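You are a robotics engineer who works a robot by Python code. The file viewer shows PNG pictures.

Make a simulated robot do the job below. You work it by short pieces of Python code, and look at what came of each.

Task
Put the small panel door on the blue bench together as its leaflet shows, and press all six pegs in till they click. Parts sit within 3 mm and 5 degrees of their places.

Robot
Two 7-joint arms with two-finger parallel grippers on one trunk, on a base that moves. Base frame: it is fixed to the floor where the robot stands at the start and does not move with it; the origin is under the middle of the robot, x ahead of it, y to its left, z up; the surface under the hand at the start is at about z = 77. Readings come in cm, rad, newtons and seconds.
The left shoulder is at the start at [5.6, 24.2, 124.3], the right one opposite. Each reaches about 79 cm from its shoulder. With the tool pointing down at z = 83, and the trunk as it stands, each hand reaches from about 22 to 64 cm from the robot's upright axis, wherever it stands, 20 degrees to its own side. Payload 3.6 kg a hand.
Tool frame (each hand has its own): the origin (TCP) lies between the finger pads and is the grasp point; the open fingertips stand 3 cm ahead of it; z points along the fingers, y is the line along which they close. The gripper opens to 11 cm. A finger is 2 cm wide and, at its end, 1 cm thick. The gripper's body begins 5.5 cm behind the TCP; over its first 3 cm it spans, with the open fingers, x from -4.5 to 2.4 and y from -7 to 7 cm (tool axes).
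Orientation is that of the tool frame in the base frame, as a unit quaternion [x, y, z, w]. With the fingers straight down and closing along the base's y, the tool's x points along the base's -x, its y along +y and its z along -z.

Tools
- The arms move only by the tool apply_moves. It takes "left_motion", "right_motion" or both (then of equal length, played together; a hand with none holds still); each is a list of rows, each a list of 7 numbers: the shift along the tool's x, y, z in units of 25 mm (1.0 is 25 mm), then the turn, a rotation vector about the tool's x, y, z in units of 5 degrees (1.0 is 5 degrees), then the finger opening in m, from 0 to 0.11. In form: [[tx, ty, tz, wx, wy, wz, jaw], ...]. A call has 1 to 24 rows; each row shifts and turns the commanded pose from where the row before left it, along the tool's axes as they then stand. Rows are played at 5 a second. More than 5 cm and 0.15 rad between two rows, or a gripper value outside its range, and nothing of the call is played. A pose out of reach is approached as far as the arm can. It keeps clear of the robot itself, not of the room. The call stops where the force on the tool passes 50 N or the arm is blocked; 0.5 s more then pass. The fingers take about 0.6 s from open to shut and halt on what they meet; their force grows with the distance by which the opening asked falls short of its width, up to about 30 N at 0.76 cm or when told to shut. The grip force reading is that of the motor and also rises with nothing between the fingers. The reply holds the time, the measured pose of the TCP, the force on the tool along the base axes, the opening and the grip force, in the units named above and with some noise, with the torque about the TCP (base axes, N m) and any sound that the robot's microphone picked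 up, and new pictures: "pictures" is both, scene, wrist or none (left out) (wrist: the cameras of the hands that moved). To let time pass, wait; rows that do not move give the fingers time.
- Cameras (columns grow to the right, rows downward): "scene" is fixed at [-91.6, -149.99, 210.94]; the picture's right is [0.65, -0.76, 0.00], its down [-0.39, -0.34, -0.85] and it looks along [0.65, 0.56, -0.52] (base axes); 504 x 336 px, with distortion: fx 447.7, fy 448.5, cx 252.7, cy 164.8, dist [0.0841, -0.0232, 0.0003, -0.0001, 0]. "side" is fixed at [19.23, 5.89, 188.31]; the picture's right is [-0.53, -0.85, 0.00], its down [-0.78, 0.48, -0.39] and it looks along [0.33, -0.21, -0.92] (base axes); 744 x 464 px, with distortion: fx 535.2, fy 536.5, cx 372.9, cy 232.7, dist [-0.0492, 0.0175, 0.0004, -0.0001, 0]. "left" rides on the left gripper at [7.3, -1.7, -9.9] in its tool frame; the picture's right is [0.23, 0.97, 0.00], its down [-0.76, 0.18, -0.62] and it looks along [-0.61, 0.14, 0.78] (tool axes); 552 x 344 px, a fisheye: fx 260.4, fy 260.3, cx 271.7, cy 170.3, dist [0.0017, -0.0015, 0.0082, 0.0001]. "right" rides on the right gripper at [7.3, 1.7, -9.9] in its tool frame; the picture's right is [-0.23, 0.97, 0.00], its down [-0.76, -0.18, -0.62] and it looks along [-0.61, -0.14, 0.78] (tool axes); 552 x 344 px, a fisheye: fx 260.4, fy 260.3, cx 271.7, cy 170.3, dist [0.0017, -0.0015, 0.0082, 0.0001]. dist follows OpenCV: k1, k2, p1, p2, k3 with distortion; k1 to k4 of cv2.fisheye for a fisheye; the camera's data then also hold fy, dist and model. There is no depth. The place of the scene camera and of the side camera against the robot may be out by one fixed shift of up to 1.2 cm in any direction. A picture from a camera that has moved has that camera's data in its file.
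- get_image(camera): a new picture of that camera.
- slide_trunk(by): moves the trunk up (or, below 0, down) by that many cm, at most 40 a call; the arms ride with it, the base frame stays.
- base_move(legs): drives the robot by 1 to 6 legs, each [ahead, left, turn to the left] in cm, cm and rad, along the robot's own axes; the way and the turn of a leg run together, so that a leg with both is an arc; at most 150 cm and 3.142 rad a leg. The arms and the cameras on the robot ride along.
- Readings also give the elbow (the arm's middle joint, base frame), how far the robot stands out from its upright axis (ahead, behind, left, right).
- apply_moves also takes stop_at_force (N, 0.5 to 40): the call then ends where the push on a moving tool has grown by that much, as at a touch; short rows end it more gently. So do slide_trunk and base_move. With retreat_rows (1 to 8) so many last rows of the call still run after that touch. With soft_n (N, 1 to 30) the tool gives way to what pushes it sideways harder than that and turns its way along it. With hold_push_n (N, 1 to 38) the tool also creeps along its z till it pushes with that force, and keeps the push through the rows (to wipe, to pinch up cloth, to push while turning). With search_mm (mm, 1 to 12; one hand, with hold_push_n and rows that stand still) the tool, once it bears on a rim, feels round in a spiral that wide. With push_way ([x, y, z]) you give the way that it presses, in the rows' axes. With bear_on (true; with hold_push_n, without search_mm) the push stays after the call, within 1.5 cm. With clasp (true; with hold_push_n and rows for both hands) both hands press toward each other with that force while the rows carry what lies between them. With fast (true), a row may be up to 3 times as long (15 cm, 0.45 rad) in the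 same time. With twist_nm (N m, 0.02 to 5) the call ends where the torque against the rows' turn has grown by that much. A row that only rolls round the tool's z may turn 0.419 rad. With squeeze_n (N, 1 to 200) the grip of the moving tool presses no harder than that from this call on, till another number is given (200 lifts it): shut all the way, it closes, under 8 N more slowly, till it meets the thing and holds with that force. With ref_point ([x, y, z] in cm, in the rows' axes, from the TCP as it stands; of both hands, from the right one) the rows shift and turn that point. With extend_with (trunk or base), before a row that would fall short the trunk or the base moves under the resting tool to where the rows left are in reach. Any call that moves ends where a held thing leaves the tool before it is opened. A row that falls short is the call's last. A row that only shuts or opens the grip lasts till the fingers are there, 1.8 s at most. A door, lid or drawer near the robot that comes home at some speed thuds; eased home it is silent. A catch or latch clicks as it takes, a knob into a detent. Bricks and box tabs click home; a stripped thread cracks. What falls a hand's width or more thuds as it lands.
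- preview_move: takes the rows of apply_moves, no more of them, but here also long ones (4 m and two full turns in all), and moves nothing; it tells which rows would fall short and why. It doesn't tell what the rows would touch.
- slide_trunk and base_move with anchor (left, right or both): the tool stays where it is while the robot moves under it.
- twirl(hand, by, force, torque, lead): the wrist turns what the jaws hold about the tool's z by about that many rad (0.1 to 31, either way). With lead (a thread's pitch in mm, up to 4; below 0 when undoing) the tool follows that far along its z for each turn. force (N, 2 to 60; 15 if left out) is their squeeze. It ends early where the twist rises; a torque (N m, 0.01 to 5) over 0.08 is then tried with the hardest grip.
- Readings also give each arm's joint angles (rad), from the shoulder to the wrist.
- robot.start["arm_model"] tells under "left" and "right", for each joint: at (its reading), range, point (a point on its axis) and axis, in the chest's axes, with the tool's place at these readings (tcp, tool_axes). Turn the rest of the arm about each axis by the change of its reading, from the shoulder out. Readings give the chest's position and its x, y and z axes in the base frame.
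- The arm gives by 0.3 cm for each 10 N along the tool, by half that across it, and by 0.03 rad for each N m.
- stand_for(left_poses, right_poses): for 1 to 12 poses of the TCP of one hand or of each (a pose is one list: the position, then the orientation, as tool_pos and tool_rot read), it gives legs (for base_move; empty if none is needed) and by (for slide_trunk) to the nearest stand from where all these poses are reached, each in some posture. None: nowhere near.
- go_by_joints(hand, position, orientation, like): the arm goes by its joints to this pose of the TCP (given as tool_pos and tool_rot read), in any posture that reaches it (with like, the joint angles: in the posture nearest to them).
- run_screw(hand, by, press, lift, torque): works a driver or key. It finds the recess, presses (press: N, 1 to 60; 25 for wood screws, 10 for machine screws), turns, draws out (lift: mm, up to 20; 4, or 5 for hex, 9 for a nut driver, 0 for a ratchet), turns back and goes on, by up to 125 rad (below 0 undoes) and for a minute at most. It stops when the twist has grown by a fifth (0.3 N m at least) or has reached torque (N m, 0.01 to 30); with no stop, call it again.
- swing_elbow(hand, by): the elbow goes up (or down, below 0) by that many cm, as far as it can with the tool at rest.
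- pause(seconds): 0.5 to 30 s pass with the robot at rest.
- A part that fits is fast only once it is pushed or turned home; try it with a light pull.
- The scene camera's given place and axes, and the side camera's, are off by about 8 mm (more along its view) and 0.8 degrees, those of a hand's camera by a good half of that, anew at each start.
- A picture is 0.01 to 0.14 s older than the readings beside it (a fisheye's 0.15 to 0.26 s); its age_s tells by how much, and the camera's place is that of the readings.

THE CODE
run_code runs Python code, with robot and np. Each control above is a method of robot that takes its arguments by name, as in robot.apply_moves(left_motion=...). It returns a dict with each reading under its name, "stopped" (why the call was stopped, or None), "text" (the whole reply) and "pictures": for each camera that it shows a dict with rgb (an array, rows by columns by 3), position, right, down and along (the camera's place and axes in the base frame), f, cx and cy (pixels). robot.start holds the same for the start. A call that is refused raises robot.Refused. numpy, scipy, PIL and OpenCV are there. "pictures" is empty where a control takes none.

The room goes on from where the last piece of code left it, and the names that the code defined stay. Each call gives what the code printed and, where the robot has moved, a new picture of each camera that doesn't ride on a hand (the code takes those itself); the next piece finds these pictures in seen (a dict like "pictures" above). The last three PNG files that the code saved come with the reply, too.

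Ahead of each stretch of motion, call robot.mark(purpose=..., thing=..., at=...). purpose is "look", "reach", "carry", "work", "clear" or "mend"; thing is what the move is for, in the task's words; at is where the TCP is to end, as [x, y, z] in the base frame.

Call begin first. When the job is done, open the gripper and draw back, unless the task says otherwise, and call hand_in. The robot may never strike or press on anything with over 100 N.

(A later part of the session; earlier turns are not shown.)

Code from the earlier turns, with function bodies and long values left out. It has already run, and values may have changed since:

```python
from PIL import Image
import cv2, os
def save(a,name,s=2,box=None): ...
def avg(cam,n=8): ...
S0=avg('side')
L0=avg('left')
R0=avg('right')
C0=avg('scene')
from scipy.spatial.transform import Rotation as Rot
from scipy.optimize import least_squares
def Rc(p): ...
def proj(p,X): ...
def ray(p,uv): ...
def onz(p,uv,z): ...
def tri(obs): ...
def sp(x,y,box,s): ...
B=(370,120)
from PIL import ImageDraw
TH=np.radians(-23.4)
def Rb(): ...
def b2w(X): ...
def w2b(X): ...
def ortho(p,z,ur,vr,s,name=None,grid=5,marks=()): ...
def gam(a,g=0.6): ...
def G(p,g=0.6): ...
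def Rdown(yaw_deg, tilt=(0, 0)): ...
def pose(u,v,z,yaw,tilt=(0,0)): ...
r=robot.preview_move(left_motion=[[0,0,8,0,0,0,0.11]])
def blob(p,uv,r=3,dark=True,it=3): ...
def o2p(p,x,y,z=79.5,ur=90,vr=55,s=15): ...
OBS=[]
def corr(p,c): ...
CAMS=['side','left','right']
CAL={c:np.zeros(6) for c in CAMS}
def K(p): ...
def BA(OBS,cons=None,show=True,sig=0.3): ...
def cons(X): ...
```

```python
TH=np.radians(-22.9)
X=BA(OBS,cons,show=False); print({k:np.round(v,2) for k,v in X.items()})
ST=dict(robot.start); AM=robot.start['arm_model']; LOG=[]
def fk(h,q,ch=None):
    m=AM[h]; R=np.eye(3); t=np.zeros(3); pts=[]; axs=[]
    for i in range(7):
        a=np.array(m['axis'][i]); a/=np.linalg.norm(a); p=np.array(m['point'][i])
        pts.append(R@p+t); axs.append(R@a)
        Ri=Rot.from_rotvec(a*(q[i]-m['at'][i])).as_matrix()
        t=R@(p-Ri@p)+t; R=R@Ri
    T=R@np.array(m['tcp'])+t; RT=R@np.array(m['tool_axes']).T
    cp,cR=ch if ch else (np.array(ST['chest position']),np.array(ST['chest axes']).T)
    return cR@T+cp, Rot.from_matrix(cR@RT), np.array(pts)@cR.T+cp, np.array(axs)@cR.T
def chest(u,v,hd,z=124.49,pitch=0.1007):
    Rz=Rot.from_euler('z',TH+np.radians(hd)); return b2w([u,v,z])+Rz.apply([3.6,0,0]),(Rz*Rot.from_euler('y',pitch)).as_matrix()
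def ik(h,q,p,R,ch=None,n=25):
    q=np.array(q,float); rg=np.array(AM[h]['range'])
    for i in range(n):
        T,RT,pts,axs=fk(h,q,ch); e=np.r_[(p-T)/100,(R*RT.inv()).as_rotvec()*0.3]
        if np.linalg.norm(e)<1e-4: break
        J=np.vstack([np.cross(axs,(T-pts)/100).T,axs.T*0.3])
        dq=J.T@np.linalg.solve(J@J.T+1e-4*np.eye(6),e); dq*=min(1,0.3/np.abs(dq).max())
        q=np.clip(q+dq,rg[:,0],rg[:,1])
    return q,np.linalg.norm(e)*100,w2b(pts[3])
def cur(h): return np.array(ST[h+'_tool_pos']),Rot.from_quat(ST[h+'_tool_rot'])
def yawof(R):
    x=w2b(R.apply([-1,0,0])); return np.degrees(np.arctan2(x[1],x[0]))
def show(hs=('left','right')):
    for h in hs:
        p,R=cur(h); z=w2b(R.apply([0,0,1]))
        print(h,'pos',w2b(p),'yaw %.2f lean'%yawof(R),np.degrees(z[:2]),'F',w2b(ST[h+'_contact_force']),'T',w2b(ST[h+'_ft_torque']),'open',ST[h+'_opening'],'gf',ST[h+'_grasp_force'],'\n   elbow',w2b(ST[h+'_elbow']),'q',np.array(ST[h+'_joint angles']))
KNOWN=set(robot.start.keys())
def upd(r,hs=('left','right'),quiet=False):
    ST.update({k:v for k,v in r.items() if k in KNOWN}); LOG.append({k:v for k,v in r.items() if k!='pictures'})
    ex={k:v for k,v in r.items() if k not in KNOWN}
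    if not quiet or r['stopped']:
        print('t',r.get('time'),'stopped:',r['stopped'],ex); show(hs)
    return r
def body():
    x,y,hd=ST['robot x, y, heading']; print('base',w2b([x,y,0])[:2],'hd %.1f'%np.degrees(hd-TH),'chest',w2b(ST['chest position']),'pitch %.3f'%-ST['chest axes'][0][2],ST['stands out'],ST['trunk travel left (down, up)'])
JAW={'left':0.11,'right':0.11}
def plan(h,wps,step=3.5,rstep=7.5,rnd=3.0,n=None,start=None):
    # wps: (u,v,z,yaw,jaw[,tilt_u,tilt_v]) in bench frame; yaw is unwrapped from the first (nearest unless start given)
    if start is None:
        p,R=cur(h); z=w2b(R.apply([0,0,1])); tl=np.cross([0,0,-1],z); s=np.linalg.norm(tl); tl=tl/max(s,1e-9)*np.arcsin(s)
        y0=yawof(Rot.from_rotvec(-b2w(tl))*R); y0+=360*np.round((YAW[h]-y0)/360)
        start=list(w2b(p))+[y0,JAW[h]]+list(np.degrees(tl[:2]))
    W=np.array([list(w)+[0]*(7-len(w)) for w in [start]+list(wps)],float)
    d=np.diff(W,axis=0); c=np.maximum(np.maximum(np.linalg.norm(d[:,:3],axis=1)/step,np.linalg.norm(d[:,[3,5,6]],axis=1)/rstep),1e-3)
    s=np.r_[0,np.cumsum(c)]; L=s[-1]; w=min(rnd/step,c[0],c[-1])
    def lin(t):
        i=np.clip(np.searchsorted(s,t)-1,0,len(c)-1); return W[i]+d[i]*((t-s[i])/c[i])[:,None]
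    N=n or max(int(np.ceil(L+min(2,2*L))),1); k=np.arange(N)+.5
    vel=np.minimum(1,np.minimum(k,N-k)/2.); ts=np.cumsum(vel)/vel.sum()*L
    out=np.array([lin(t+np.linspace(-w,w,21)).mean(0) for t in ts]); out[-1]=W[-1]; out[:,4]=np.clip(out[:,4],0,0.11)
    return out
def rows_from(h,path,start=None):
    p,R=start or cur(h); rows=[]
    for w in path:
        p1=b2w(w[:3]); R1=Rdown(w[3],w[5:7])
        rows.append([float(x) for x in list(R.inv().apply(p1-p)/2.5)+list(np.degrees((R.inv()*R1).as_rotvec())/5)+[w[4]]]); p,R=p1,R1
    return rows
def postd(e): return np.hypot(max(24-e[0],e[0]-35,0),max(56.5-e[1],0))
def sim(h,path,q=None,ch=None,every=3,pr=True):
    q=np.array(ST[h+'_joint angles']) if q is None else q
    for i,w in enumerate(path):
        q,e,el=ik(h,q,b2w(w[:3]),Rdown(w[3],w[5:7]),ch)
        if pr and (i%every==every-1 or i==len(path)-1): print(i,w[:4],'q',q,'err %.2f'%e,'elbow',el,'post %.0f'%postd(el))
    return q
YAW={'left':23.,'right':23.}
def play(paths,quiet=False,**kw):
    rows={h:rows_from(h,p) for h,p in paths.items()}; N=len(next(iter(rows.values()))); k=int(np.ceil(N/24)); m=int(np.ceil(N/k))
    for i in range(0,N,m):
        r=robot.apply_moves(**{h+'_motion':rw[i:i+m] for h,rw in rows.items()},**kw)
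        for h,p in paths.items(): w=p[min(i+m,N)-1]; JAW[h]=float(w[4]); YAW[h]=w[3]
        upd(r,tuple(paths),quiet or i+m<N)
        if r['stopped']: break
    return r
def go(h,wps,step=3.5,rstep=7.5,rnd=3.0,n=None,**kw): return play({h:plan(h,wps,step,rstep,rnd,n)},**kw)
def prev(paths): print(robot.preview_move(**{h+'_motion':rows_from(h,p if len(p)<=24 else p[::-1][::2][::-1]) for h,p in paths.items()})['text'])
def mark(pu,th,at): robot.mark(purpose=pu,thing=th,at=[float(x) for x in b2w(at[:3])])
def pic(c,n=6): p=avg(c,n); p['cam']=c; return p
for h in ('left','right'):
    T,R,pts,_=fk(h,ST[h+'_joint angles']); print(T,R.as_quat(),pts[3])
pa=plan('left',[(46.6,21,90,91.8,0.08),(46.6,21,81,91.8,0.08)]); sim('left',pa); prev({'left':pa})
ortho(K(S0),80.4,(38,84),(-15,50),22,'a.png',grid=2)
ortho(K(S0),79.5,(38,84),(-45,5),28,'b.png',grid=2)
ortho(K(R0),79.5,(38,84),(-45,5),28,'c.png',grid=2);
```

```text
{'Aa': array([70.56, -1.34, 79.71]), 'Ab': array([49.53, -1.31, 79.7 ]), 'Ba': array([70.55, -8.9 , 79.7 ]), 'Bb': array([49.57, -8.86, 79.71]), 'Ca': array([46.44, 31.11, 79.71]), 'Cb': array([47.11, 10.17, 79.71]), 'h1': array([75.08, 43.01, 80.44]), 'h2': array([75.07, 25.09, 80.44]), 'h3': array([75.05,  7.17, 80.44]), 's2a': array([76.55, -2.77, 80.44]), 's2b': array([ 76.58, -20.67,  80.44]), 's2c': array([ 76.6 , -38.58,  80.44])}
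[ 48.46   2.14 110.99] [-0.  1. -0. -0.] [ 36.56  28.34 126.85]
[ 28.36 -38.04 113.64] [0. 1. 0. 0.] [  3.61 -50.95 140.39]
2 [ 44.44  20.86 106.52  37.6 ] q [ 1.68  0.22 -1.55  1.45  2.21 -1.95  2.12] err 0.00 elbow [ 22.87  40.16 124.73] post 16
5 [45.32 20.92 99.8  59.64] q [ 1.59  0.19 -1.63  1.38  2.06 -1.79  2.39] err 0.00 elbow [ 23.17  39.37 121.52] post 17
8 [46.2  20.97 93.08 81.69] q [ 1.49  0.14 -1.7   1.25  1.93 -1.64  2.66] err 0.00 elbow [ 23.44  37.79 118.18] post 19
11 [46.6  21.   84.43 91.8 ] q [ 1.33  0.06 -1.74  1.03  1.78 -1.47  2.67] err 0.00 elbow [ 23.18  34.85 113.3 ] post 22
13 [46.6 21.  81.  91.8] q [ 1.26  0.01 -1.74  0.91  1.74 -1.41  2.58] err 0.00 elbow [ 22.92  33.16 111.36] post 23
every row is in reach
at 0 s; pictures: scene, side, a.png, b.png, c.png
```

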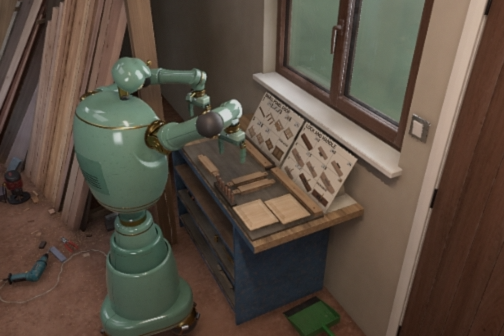

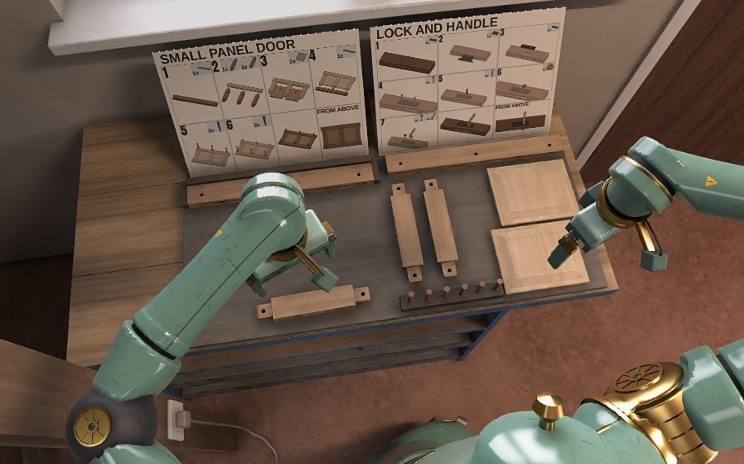

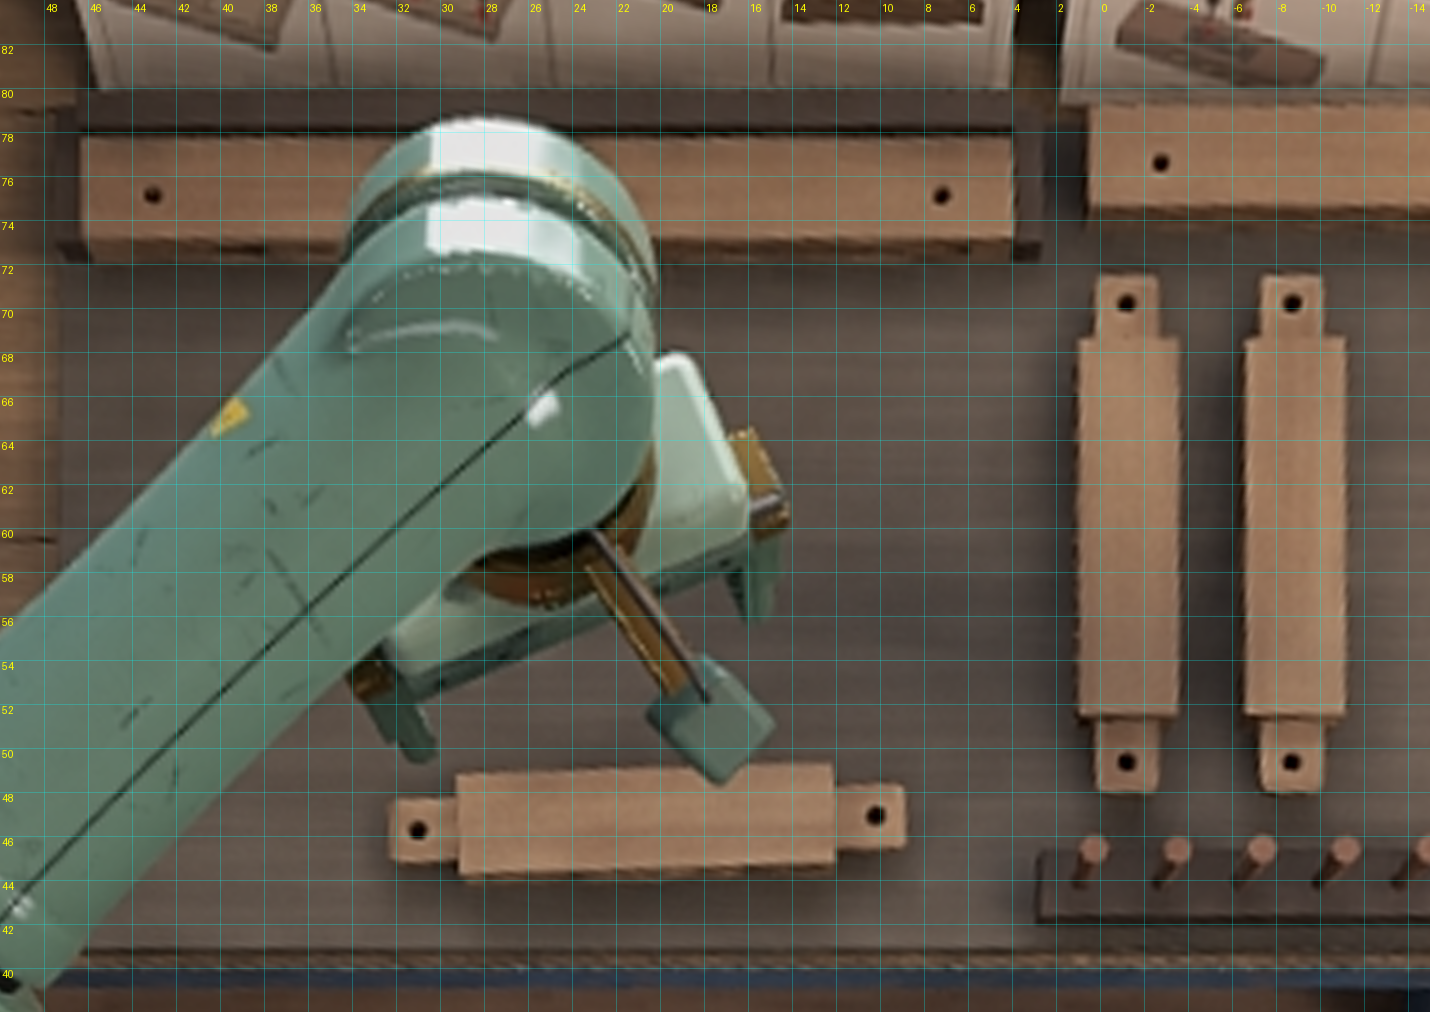

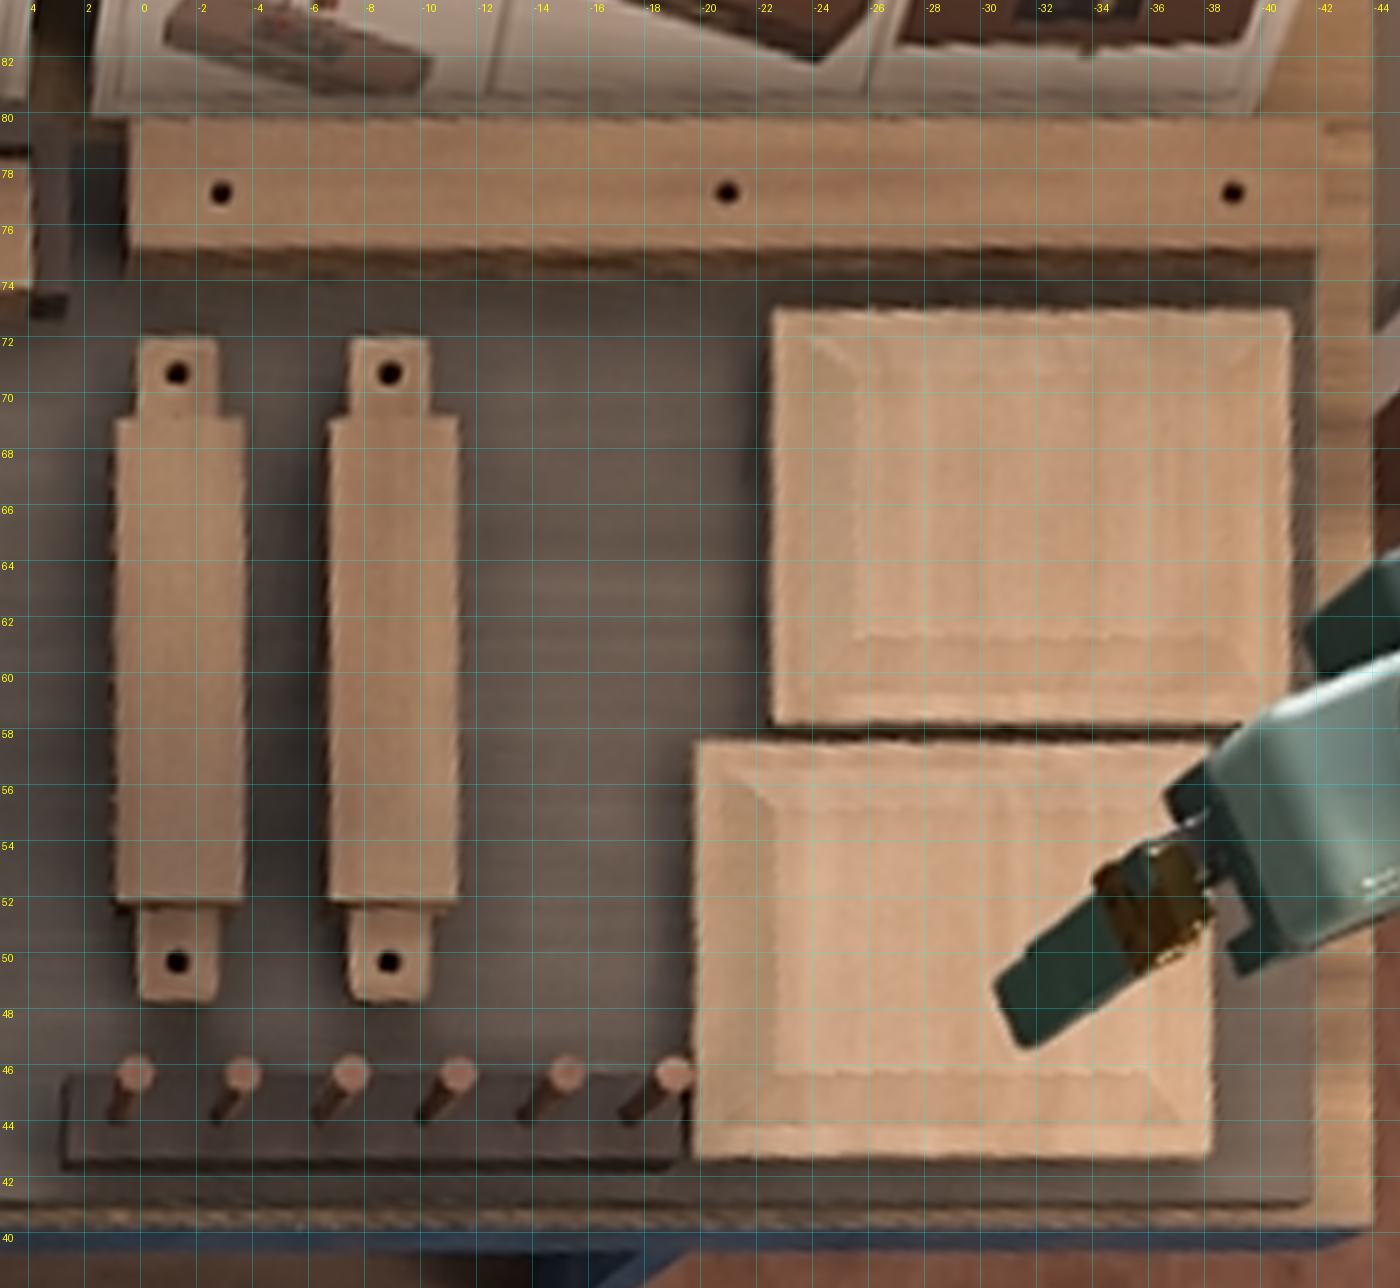

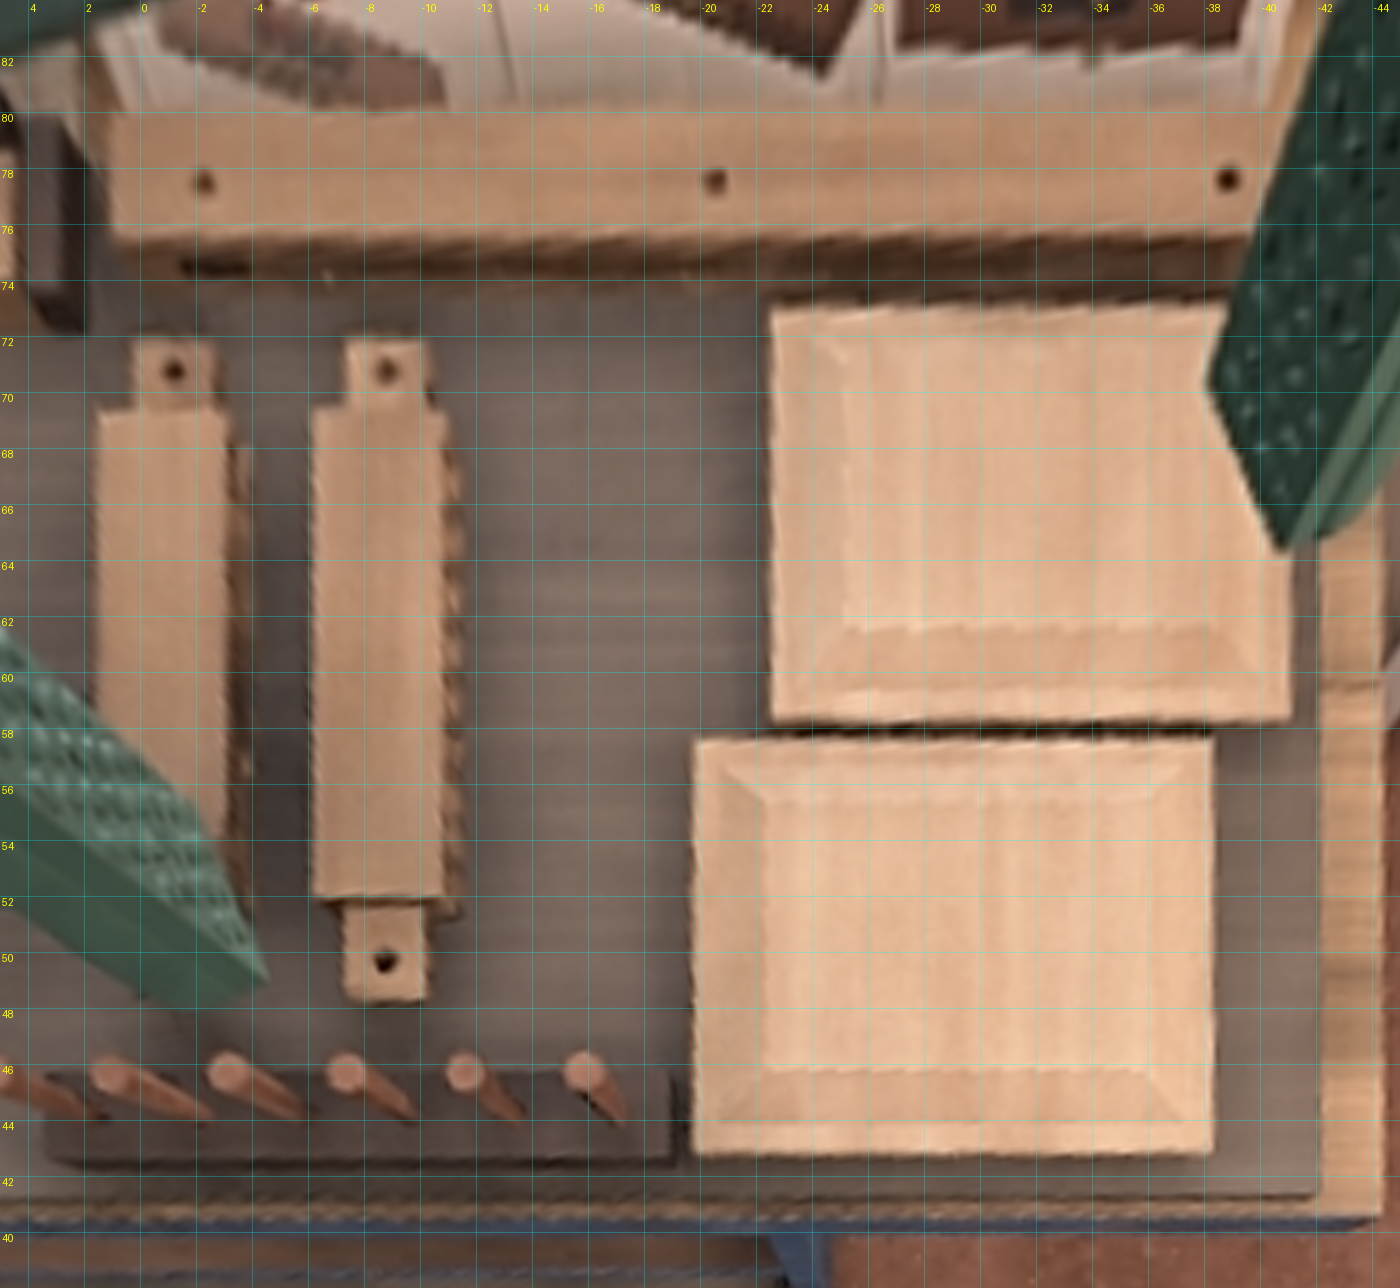

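```python
mark('reach','rail',(46.8,20.6,81.5))
go('left',[(45.6,20.7,99,62,0.095)])
L1=pic('left')
go('left',[(46.8,20.6,88,91.8,0.08)])
L2=pic('left'); S2=pic('side'); body()
save(gam(L1['rgb'],.8),'a.png',2.5); save(gam(L2['rgb'],.8),'b.png',2.5)
```

```text
t 2.0 stopped: None {"left joints allow a turn about the tool's z of": [5.76, -1.047]}
left pos [45.68 20.72 99.07] yaw 62.05 lean [0. 0.] F [ 0.2   1.06 -0.4 ] T [0.04 0.01 0.01] open 9.6 gf 0.1 
   elbow [ 23.54  38.77 121.6 ] q [ 1.59  0.17 -1.66  1.36  2.05 -1.75  2.42]
t 3.8 stopped: None {"left joints allow a turn about the tool's z of": [5.76, -0.524]}
left pos [46.63 20.57 87.89] yaw 91.96 lean [0.06 0.1 ] F [-0.14  0.59  0.1 ] T [-0.04 -0.01  0.01] open 8.09 gf 0.1 
   elbow [ 23.47  35.77 115.39] q [ 1.41  0.08 -1.75  1.12  1.86 -1.52  2.74]
base [0.09 0.09] hd 22.6 chest [  3.36   1.44 124.49] pitch 0.101 [57.1, 27.0, 30.8, 58.9] [-35.9, 40.5]
at 4 s; pictures: scene, side, a.png, b.png
```

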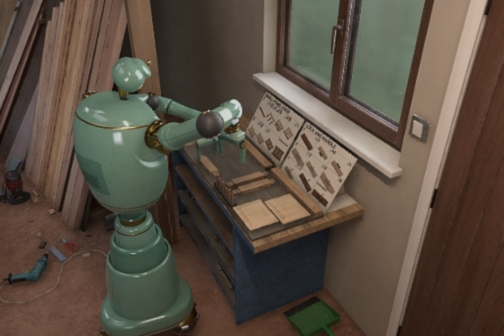

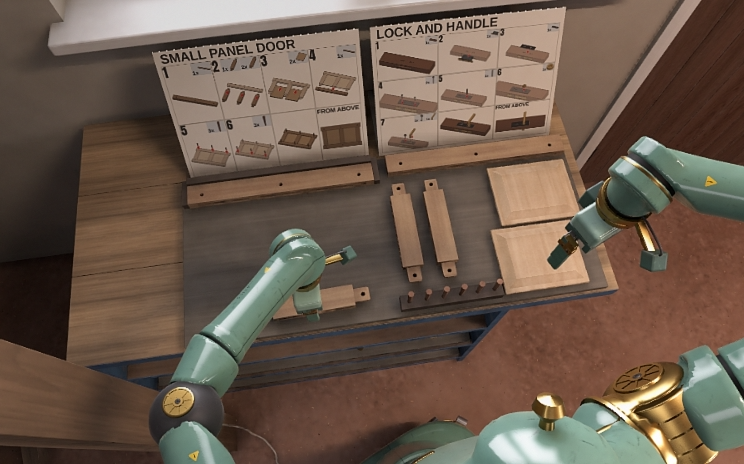

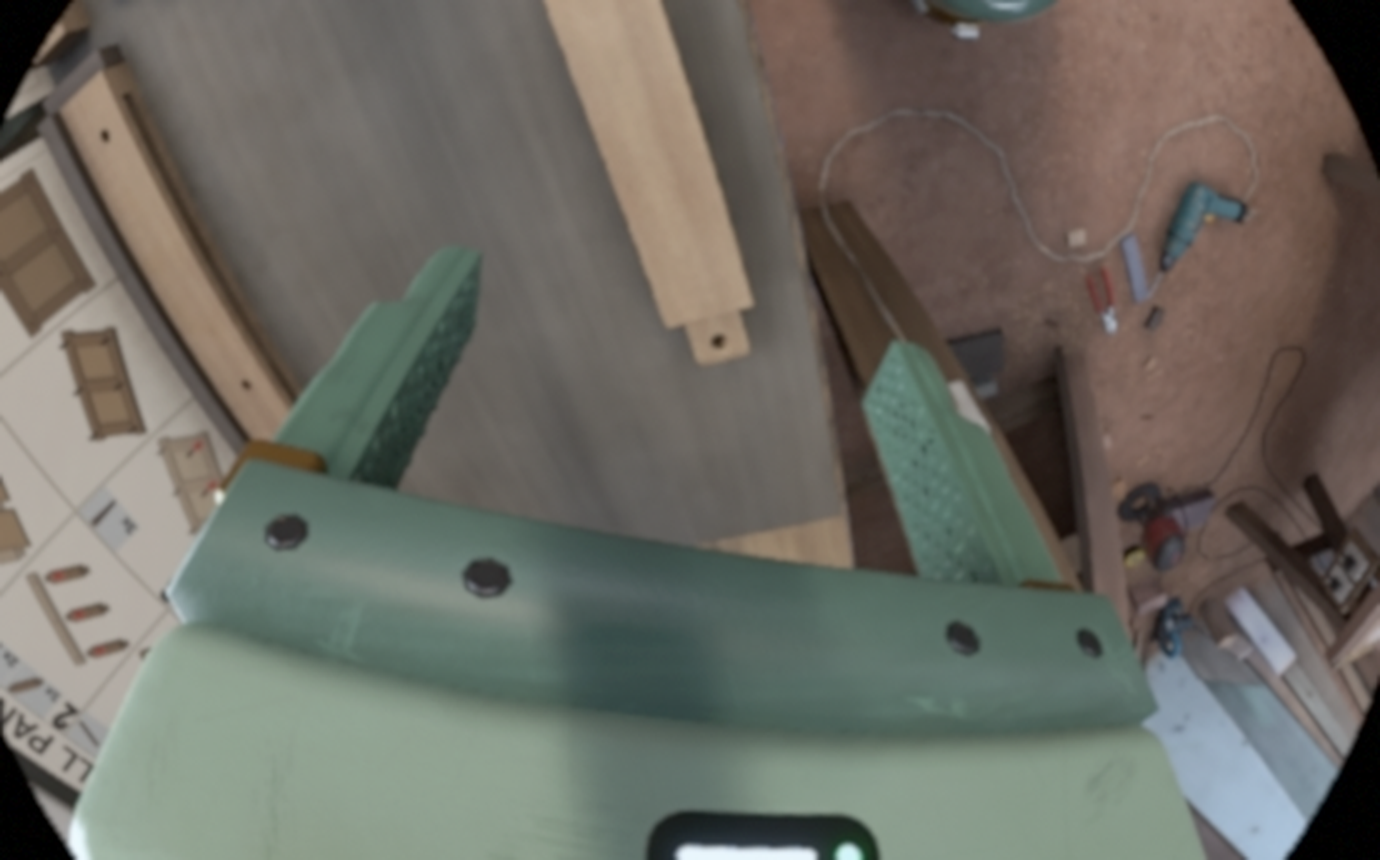

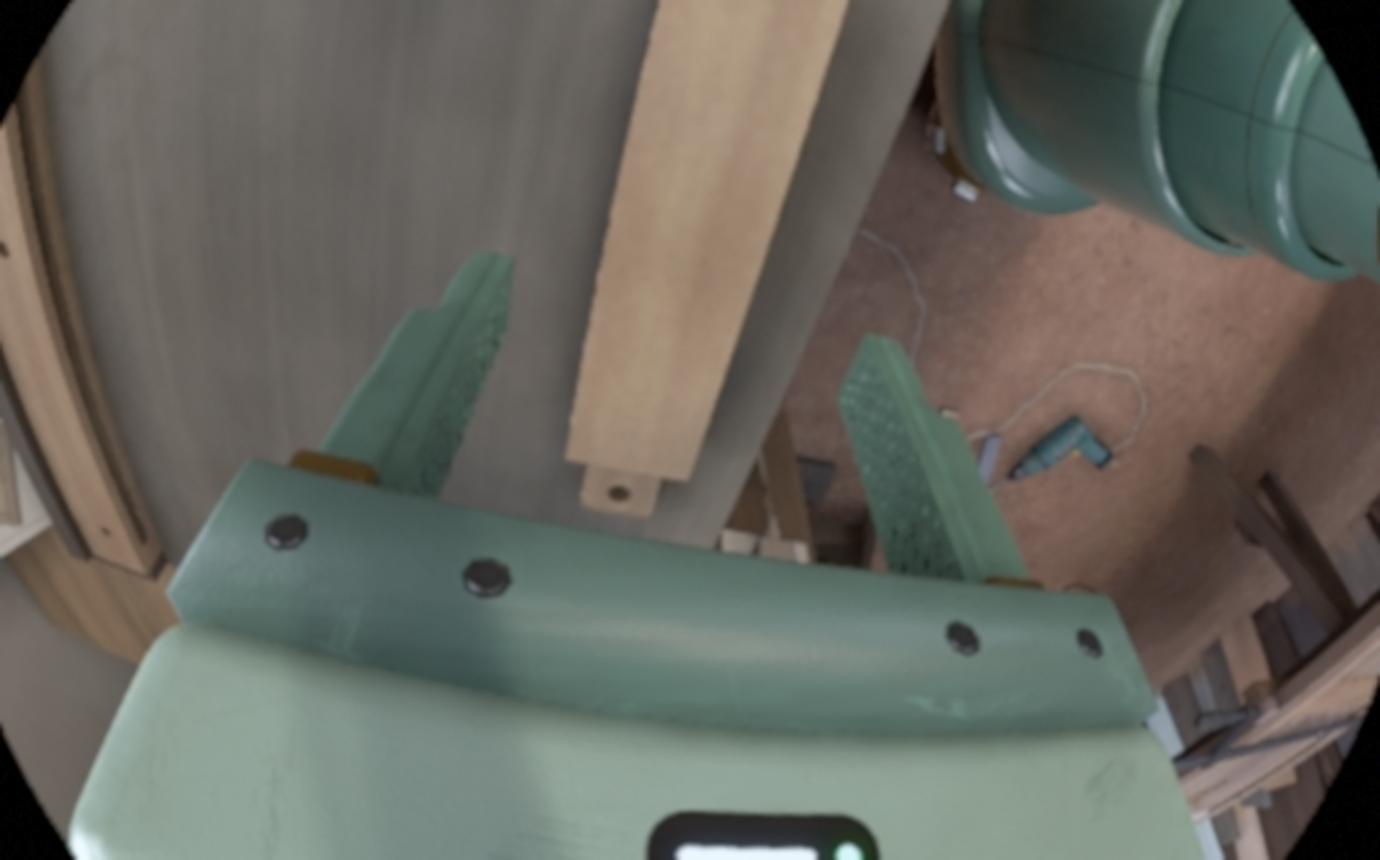

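```python
for i in range(4):
    p=robot.get_image(camera='left')['pictures']['left']; print(p['position'],p['along']*100)
def add(p,names,r=None,Xd=None):
    Xd=Xd or X
    for n in names:
        Pw=b2w(Xd[n]); a=proj(K(p),Pw); rr=r or max(2.8,0.45*p['f']/np.linalg.norm(Pw-p['position'])+0.8)
        b=blob(p,a,rr); OBS.append((p,n,b)); print(n,a,b-a)
add(L1,['h3','h2','Ca']); add(L2,['h1','Ca']); add(S2,['h1','h2','h3'])
X=BA(OBS,cons)
```

```text
[50.09 -6.69 97.8 ] [  8.47  61.89 -78.09]
[50.09 -6.69 97.8 ] [  8.47  61.89 -78.09]
[50.09 -6.69 97.8 ] [  8.47  61.89 -78.09]
[50.09 -6.69 97.8 ] [  8.47  61.89 -78.09]
h3 [42.24 49.68] [-0.67  4.23]
h2 [ 97.73 150.66] [0.31 2.92]
Ca [287.47 135.78] [-0.72  0.28]
h1 [ 42.81 211.39] [-0.9   0.91]
Ca [247.09 195.29] [-0.04  1.67]
h1 [201.32 194.34] [-0.02  0.06]
h2 [280.32 184.09] [0.05 0.03]
h3 [358.42 174.1 ] [-0.06 -0.04]
side 11 rms 0.17 max 0.45 h3
left 8 rms 0.20 max 0.51 h2
right 9 rms 0.13 max 0.35 h3
left 3 rms 0.72 max 1.26 h3
left 2 rms 0.36 max 0.43 h1
side 3 rms 0.28 max 0.46 h3
side [0.58 1.31 0.1 ] [-0.3   0.44  0.24] sd [0.49 0.64 0.37] [0.3  0.24 0.23]
left [-0.05  0.01 -0.5 ] [ 0.48 -0.23  0.1 ] sd [0.12 0.2  0.22] [0.19 0.19 0.21]
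right [ 0.16 -0.15  0.21] [ 0.21  0.07 -0.4 ] sd [0.19 0.24 0.23] [0.21 0.18 0.2 ]
Aa [70.49 -1.08 79.95] [0.14 0.14 0.29]
Ab [49.48 -1.02 79.95] [0.12 0.1  0.29]
Ba [70.45 -8.6  79.94] [0.16 0.15 0.29]
Bb [49.52 -8.56 79.95] [0.14 0.12 0.29]
Ca [46.42 31.29 79.95] [0.09 0.11 0.29]
Cb [47.09 10.4  79.95] [0.09 0.08 0.29]
h1 [75.37 43.31 80.63] [0.19 0.2  0.3 ]
h2 [75.25 25.42 80.63] [0.14 0.15 0.3 ]
h3 [75.13  7.53 80.64] [0.14 0.15 0.3 ]
s2a [76.51 -2.51 80.64] [0.16 0.16 0.3 ]
s2b [ 76.46 -20.33  80.63] [0.21 0.18 0.3 ]
s2c [ 76.41 -38.15  80.63] [0.28 0.23 0.3 ]
at 4 s; pictures: none, as the robot has not moved
```

```python
upd(robot.pause(seconds=0.5),('left',))
L2b=pic('left'); print(L2b['position'],L2b['along']*100,L2b['age_s'],L2['age_s'],L1['age_s'])
for n in ['h1','Ca']:
    a=proj(K(L2),b2w(X[n])); r=2.8 if n=='h1' else 5.5; print(blob(L2,a,r),blob(L2b,a,r))
d=np.abs(L2b['rgb'].astype(int)-L2['rgb']).astype(np.uint8); save(np.clip(d.astype(int)*8,0,255).astype(np.uint8),'a.png',2)
print([ (l['time'],l['right_tool_pos'],l['right_tool_rot'],l['robot x, y, heading']) for l in LOG])
```

```text
t 4.3 stopped: None {'left_mean force': [0.28, 0.04, -0.32], 'right_mean force': [-0.04, 0.08, 0.43]}
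left pos [46.65 20.55 87.92] yaw 91.87 lean [0.06 0.1 ] F [ 0.03  0.45 -0.4 ] T [-0.04 -0.01  0.  ] open 8.09 gf 0.0 
   elbow [ 23.47  35.77 115.39] q [ 1.41  0.08 -1.75  1.12  1.86 -1.52  2.74]
[50.08 -6.71 97.83] [  8.56  61.87 -78.1 ] 0.22 0.242 0.243
[ 41.91 212.3 ] [ 42.23 212.28]
[247.05 196.96] [247.38 196.71]
[(2.0, [28.36, -38.09, 113.64], [0.0, 1.0, 0.0, 0.0], [0.12, 0.05, -0.005]), (3.8, [28.37, -38.09, 113.63], [0.0, 1.0, 0.0, 0.0], [0.12, 0.05, -0.005]), (4.3, [28.37, -38.1, 113.62], [0.0, 1.0, 0.0, -0.001], [0.12, 0.05, -0.005])]
at 4 s; pictures: scene, side, a.png
```

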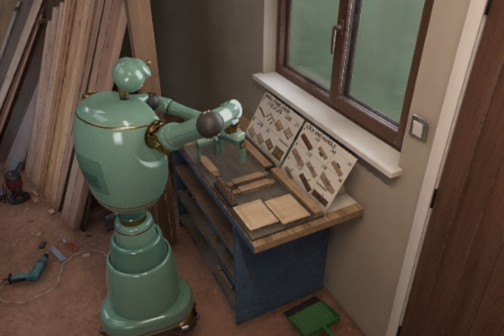

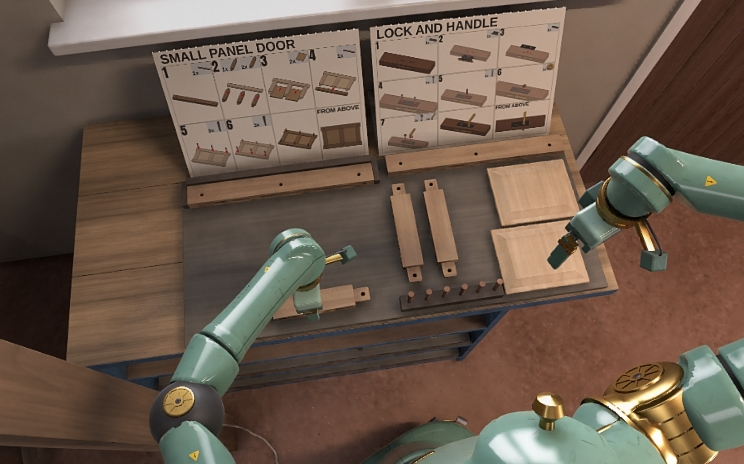

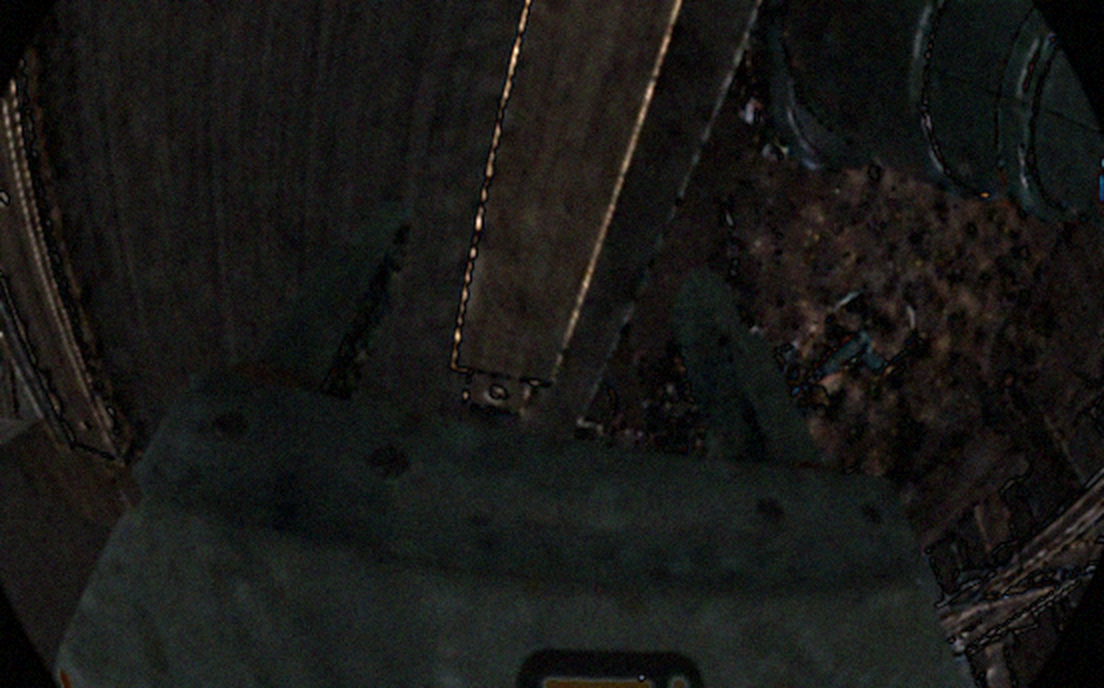

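```python
def mosaic(items,name,r=16,s=12,cols=4):
    # items: (pic,uv,[marks])
    W=2*r*s; rows=int(np.ceil(len(items)/cols)); im=Image.new('RGB',(W*min(cols,len(items)),W*rows))
    for i,it in enumerate(items):
        p,uv=it[:2]; x0,y0=np.round(uv).astype(int)-r
        t=Image.fromarray(gam(p['rgb'],.8)).crop((x0,y0,x0+2*r,y0+2*r)).resize((W,W),Image.BICUBIC); d=ImageDraw.Draw(t)
        for m in (it[2] if len(it)>2 else [uv]):
            x,y=(np.array(m)-[x0,y0]+.5)*s; d.line([x-5,y,x+5,y],fill='red'); d.line([x,y-5,x,y+5],fill='red')
        d.text((2,2),'%d %d'%(x0,y0),fill='yellow'); im.paste(t,(W*(i%cols),W*(i//cols)))
    im.save(name)
def toolcam(p,pos,quat):
    R=Rot.from_quat(quat).inv(); q=dict(p); q['position']=R.apply(p['position']-np.array(pos))
    for k in ('right','down','along'): q[k]=R.apply(p[k])
    return q
TL=toolcam(L2b,ST['left_tool_pos'],ST['left_tool_rot']); TL0=toolcam(L0,robot.start['left_tool_pos'],robot.start['left_tool_rot']); TR0=toolcam(R0,robot.start['right_tool_pos'],robot.start['right_tool_rot'])
for t in (TL,TL0,TR0): print(t['position'],Rc(t).ravel()*100)
its=[]
for t,o in ((TL,8.09),(TL0,10.98),(TR0,10.99)):
    for sg in (-1,1):
        m=proj(K(t),[[1,sg*o/2,3],[-1,sg*o/2,3],[1,sg*(o/2+1),3]]); its.append((t,m[:2].mean(0),m))
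mosaic(its,'a.png',r=24,s=10,cols=2)
```

```text
[ 7.29 -1.87 -9.92] [ 22.67  97.39  -0.23 -76.17  17.59 -62.35 -60.69  14.3   78.18]
[ 7.16 -1.71 -9.87] [ 23.03  97.31  -0.05 -76.23  18.01 -62.17 -60.48  14.35  78.32]
[ 7.24  1.76 -9.88] [-22.63  97.41   0.05 -76.27 -17.69 -62.21 -60.59 -14.11  78.29]
at 4 s; pictures: a.png
```

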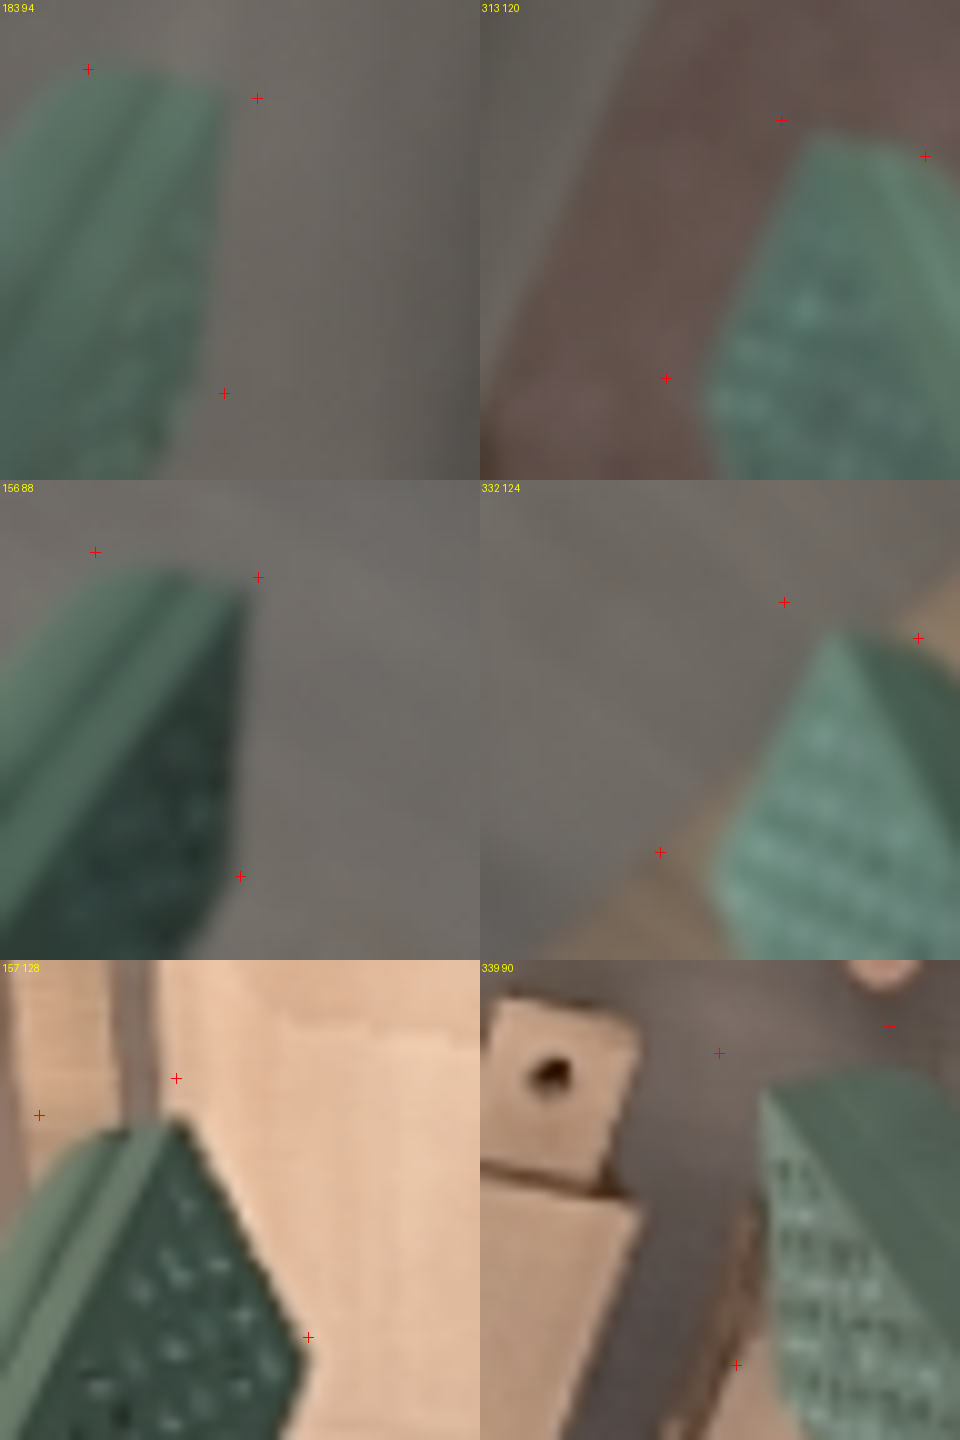

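```python
def nomcam(h):
    s=-1 if h=='left' else 1; q=dict(L0 if h=='left' else R0)
    q['position']=np.array([7.27,1.73*s,-9.88]); q['right']=np.array([-.2275*s,.9738,0]); q['down']=np.array([-.7624,-.1781*s,-.6221]); q['along']=np.array([-.6058,-.1415*s,.7829]); return q
NOM={h:nomcam(h) for h in ('left','right')}
FING=[('left',8.09,[(205.35,103.05),(201.85,133.55),(346.05,132.25),(334.55,159.55)]),('left',10.98,[(180.55,98.35),(178.35,128.55),(366.85,137.75),(354.15,163.55)]),('right',10.99,[(174.85,142.85),(187.55,167.55),(366.55,102.35),(368.15,132.55)])]
def K(p,own=True): return corr(p,CAL[p['cam']]+(p.get('dv',0) if own else 0))
def BA(OBS,cons=None,show=True,sig=0.25,only=None):
    names=sorted({n for _,n,_ in OBS}); X0=[]
    for n in names:
        p,_,uv=[o for o in OBS if o[1]==n][0]; X0.append(X[n] if n in X else w2b(onz(K(p),uv,80)))
    X0=np.array(X0); views={}
    for p,n,uv in OBS: views.setdefault(id(p),[p,[],[]]); views[id(p)][1].append(names.index(n)); views[id(p)][2].append(uv)
    V=list(views.values()); o=21+6*len(V)
    def f(x,det=False):
        Xs=x[o:].reshape(-1,3); Xw=b2w(Xs); r=[]
        for j,(p,idx,uvs) in enumerate(V):
            i=CAMS.index(p['cam']); dv=x[21+6*j:27+6*j]; e=proj(corr(p,x[6*i:6*i+6]+dv),Xw[idx])-np.array(uvs)
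            if det: print(p['cam'],len(idx),'rms %.2f max %.2f %s'%(np.sqrt((e**2).mean()),np.abs(e).max(),names[idx[np.abs(e).max(1).argmax()]]),w2b(dv[:3]@Rc(p)),np.degrees(w2b(dv[3:]@Rc(p))))
            r.append(e.ravel()/sig); k=0.01 if p['cam']=='side' else p.get('loose',1)
            r.append(dv[:3]/(0.05*k)); r.append(dv[3:]/np.radians(0.12*k))
        for h,op,uv in FING:
            i=CAMS.index(h); w=1+x[18]; y=op/2+x[19]; z=3+x[20]
            e=proj(corr(NOM[h],x[6*i:6*i+6]),[[w,-y,z],[-w,-y,z],[w,y,z],[-w,y,z]])-np.array(uv); r.append(e.ravel()/0.7)
            if det: print('fingers',h,e.ravel())
        r.append(x[18:21]/0.08)
        for i,c in enumerate(CAMS):
            r.append(x[6*i:6*i+3]/(0.9 if c=='side' else 0.3)); r.append(x[6*i+3:6*i+6]/np.radians(0.6 if c=='side' else 0.35))
        r.append((Xs[:,2]-80)/20)
        if cons: r.append(np.array(cons(dict(zip(names,Xs)))))
        return np.concatenate(r)
    s=least_squares(f,np.r_[np.concatenate([CAL[c] for c in CAMS]),0,0,0,np.concatenate([v[0].get('dv',np.zeros(6)) for v in V]),X0.ravel()],loss='soft_l1',f_scale=2,x_scale='jac',max_nfev=15)
    for i,c in enumerate(CAMS): CAL[c]=s.x[6*i:6*i+6].copy()
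    for j,v in enumerate(V): v[0]['dv']=s.x[21+6*j:27+6*j].copy()
    Xn=dict(zip(names,s.x[o:].reshape(-1,3)))
    if show:
        f(s.x,True); sd=np.sqrt(np.diag(np.linalg.inv(s.jac.T@s.jac))); print('finger pars',s.x[18:21])
        for i,c in enumerate(CAMS): print(c,CAL[c][:3],np.degrees(CAL[c][3:]),'sd',sd[6*i:6*i+3],np.degrees(sd[6*i+3:6*i+6]))
        for j,n in enumerate(names):
            if only is None or n in only: print(n,Xn[n],sd[o+3*j:o+3+3*j])
    return Xn
OBS=[o for o in OBS if o[0] is not L2]; add(L2b,['h1','Ca'])
X=BA(OBS,cons)
```

```text
h1 [ 42.76 212.82] [-0.53 -0.55]
Ca [246.84 196.88] [ 0.54 -0.16]
side 11 rms 0.07 max 0.16 h3 [-0. -0. -0.] [ 0. -0.  0.]
left 8 rms 0.10 max 0.22 h2 [0.01 0.02 0.01] [-0.03  0.11 -0.12]
right 9 rms 0.06 max 0.13 Ba [ 0.02  0.   -0.01] [-0.02  0.03  0.08]
left 3 rms 0.19 max 0.27 Ca [-0.05 -0.04  0.06] [-0.05 -0.3   0.47]
side 3 rms 0.11 max 0.16 h3 [0. 0. 0.] [-0.  0. -0.]
left 2 rms 0.14 max 0.18 h1 [ 0.02  0.   -0.04] [ 0.09  0.03 -0.12]
fingers left [-0.19 -0.18  0.11 -0.46 -0.18  0.36 -0.41 -0.56]
fingers left [-0.27  0.41  0.36  0.43  0.02  0.27  0.17 -0.23]
fingers right [-0.22 -0.21  0.31  0.62  0.09 -0.6  -0.1   0.06]
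finger pars [-0.01  0.07 -0.02]
side [-0.16  0.98  0.47] [-0.13 -0.02  0.37] sd [0.39 0.52 0.26] [0.26 0.2  0.14]
left [-0.1   0.09 -0.09] [-0.11 -0.01  0.08] sd [0.05 0.07 0.14] [0.18 0.17 0.12]
right [ 0.11 -0.29  0.31] [ 0.18  0.22 -0.31] sd [0.05 0.07 0.13] [0.19 0.16 0.13]
Aa [70.56 -1.27 79.68] [0.12 0.09 0.18]
Ab [49.58 -1.22 79.68] [0.09 0.08 0.18]
Ba [70.54 -8.81 79.67] [0.13 0.1  0.18]
Bb [49.58 -8.74 79.68] [0.09 0.08 0.18]
Ca [46.52 31.11 79.68] [0.07 0.11 0.18]
Cb [47.17 10.22 79.68] [0.07 0.08 0.18]
h1 [75.22 43.   80.35] [0.16 0.18 0.21]
h2 [75.16 25.13 80.35] [0.14 0.13 0.21]
h3 [75.11  7.26 80.35] [0.13 0.1  0.21]
s2a [76.59 -2.71 80.35] [0.14 0.1  0.21]
s2b [ 76.58 -20.57  80.35] [0.17 0.11 0.21]
s2c [ 76.57 -38.44  80.35] [0.2  0.14 0.21]
at 4 s; pictures: none, as the robot has not moved
```

```python
L1['loose']=3
def look(*cs):
    upd(robot.pause(seconds=0.5),quiet=True); out=[]
    for c in cs:
        p=pic(c); p['st']={k:v for k,v in ST.items() if k not in('pictures','arm_model','text')}; out.append(p)
    return out if len(out)>1 else out[0]
def grip(h,j,n=1,**kw):
    JAW[h]=j; return upd(robot.apply_moves(**{h+'_motion':[[0,0,0,0,0,0,j]]*n},**kw),(h,))
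mark('reach','rail',(46.76,23.6,81.5))
r=go('left',[(46.76,23.6,83.5,91.8,0.07),(46.76,23.6,81.5,91.8,0.07)],step=2)
if not r['stopped'] and abs(ST['left_contact_force'][2])<4:
    L3=look('left')
    grip('left',0.0)
    L4,S4=look('left','side')
    save(gam(L3['rgb'],.8),'a.png',2); save(gam(L4['rgb'],.8),'b.png',2)
```

```text
t 5.7 stopped: None {"left joints allow a turn about the tool's z of": [5.411, -0.524]}
left pos [46.8  23.76 81.71] yaw 91.87 lean [0. 0.] F [-0.88  0.28  6.9 ] T [-0.03 -0.12  0.02] open 6.98 gf 0.1 
   elbow [ 22.84  34.98 111.94] q [ 1.28  0.06 -1.74  0.93  1.76 -1.41  2.54]
at 6 s; pictures: scene, side
```

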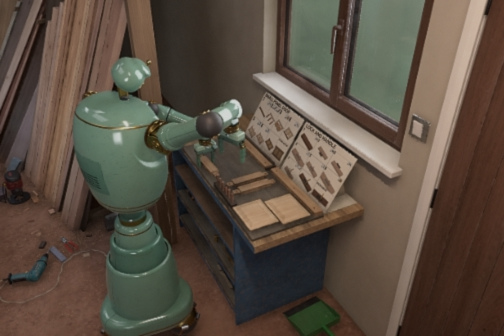

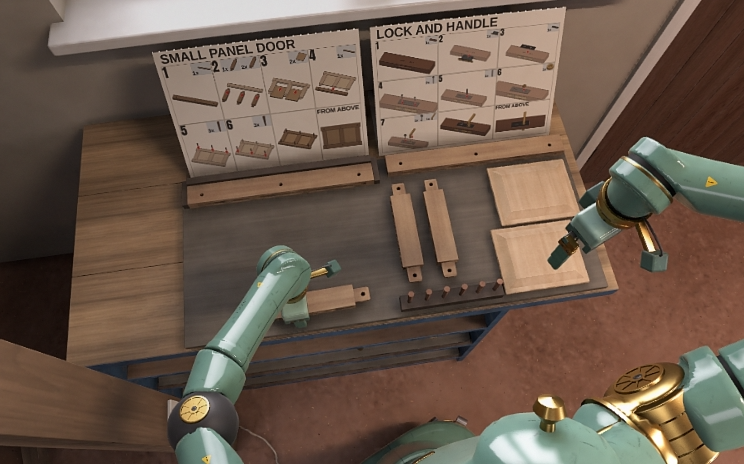

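```python
L3,S3=look('left','side'); show(['left'])
save(gam(L3['rgb'],.8),'a.png',2.5)
t=toolcam(L3,ST['left_tool_pos'],ST['left_tool_rot']); print(t['position'],Rc(t).ravel()*100)
ortho(K(L3),80.35,(38,56),(14,34),40,'b.png',grid=1)
save(gam(S3['rgb'],.8),'c.png',10,(250,240,380,340))
```

```text
left pos [46.8  23.76 81.71] yaw 91.87 lean [0. 0.] F [-1.98  0.57  6.5 ] T [-0.01 -0.1   0.  ] open 6.99 gf 0.1 
   elbow [ 22.84  34.98 111.94] q [ 1.28  0.07 -1.74  0.93  1.76 -1.41  2.55]
[ 7.4  -1.79 -9.89] [ 22.54  97.43  -0.15 -76.18  17.52 -62.38 -60.74  14.17  78.16]
at 6 s; pictures: scene, side, a.png, b.png, c.png
```

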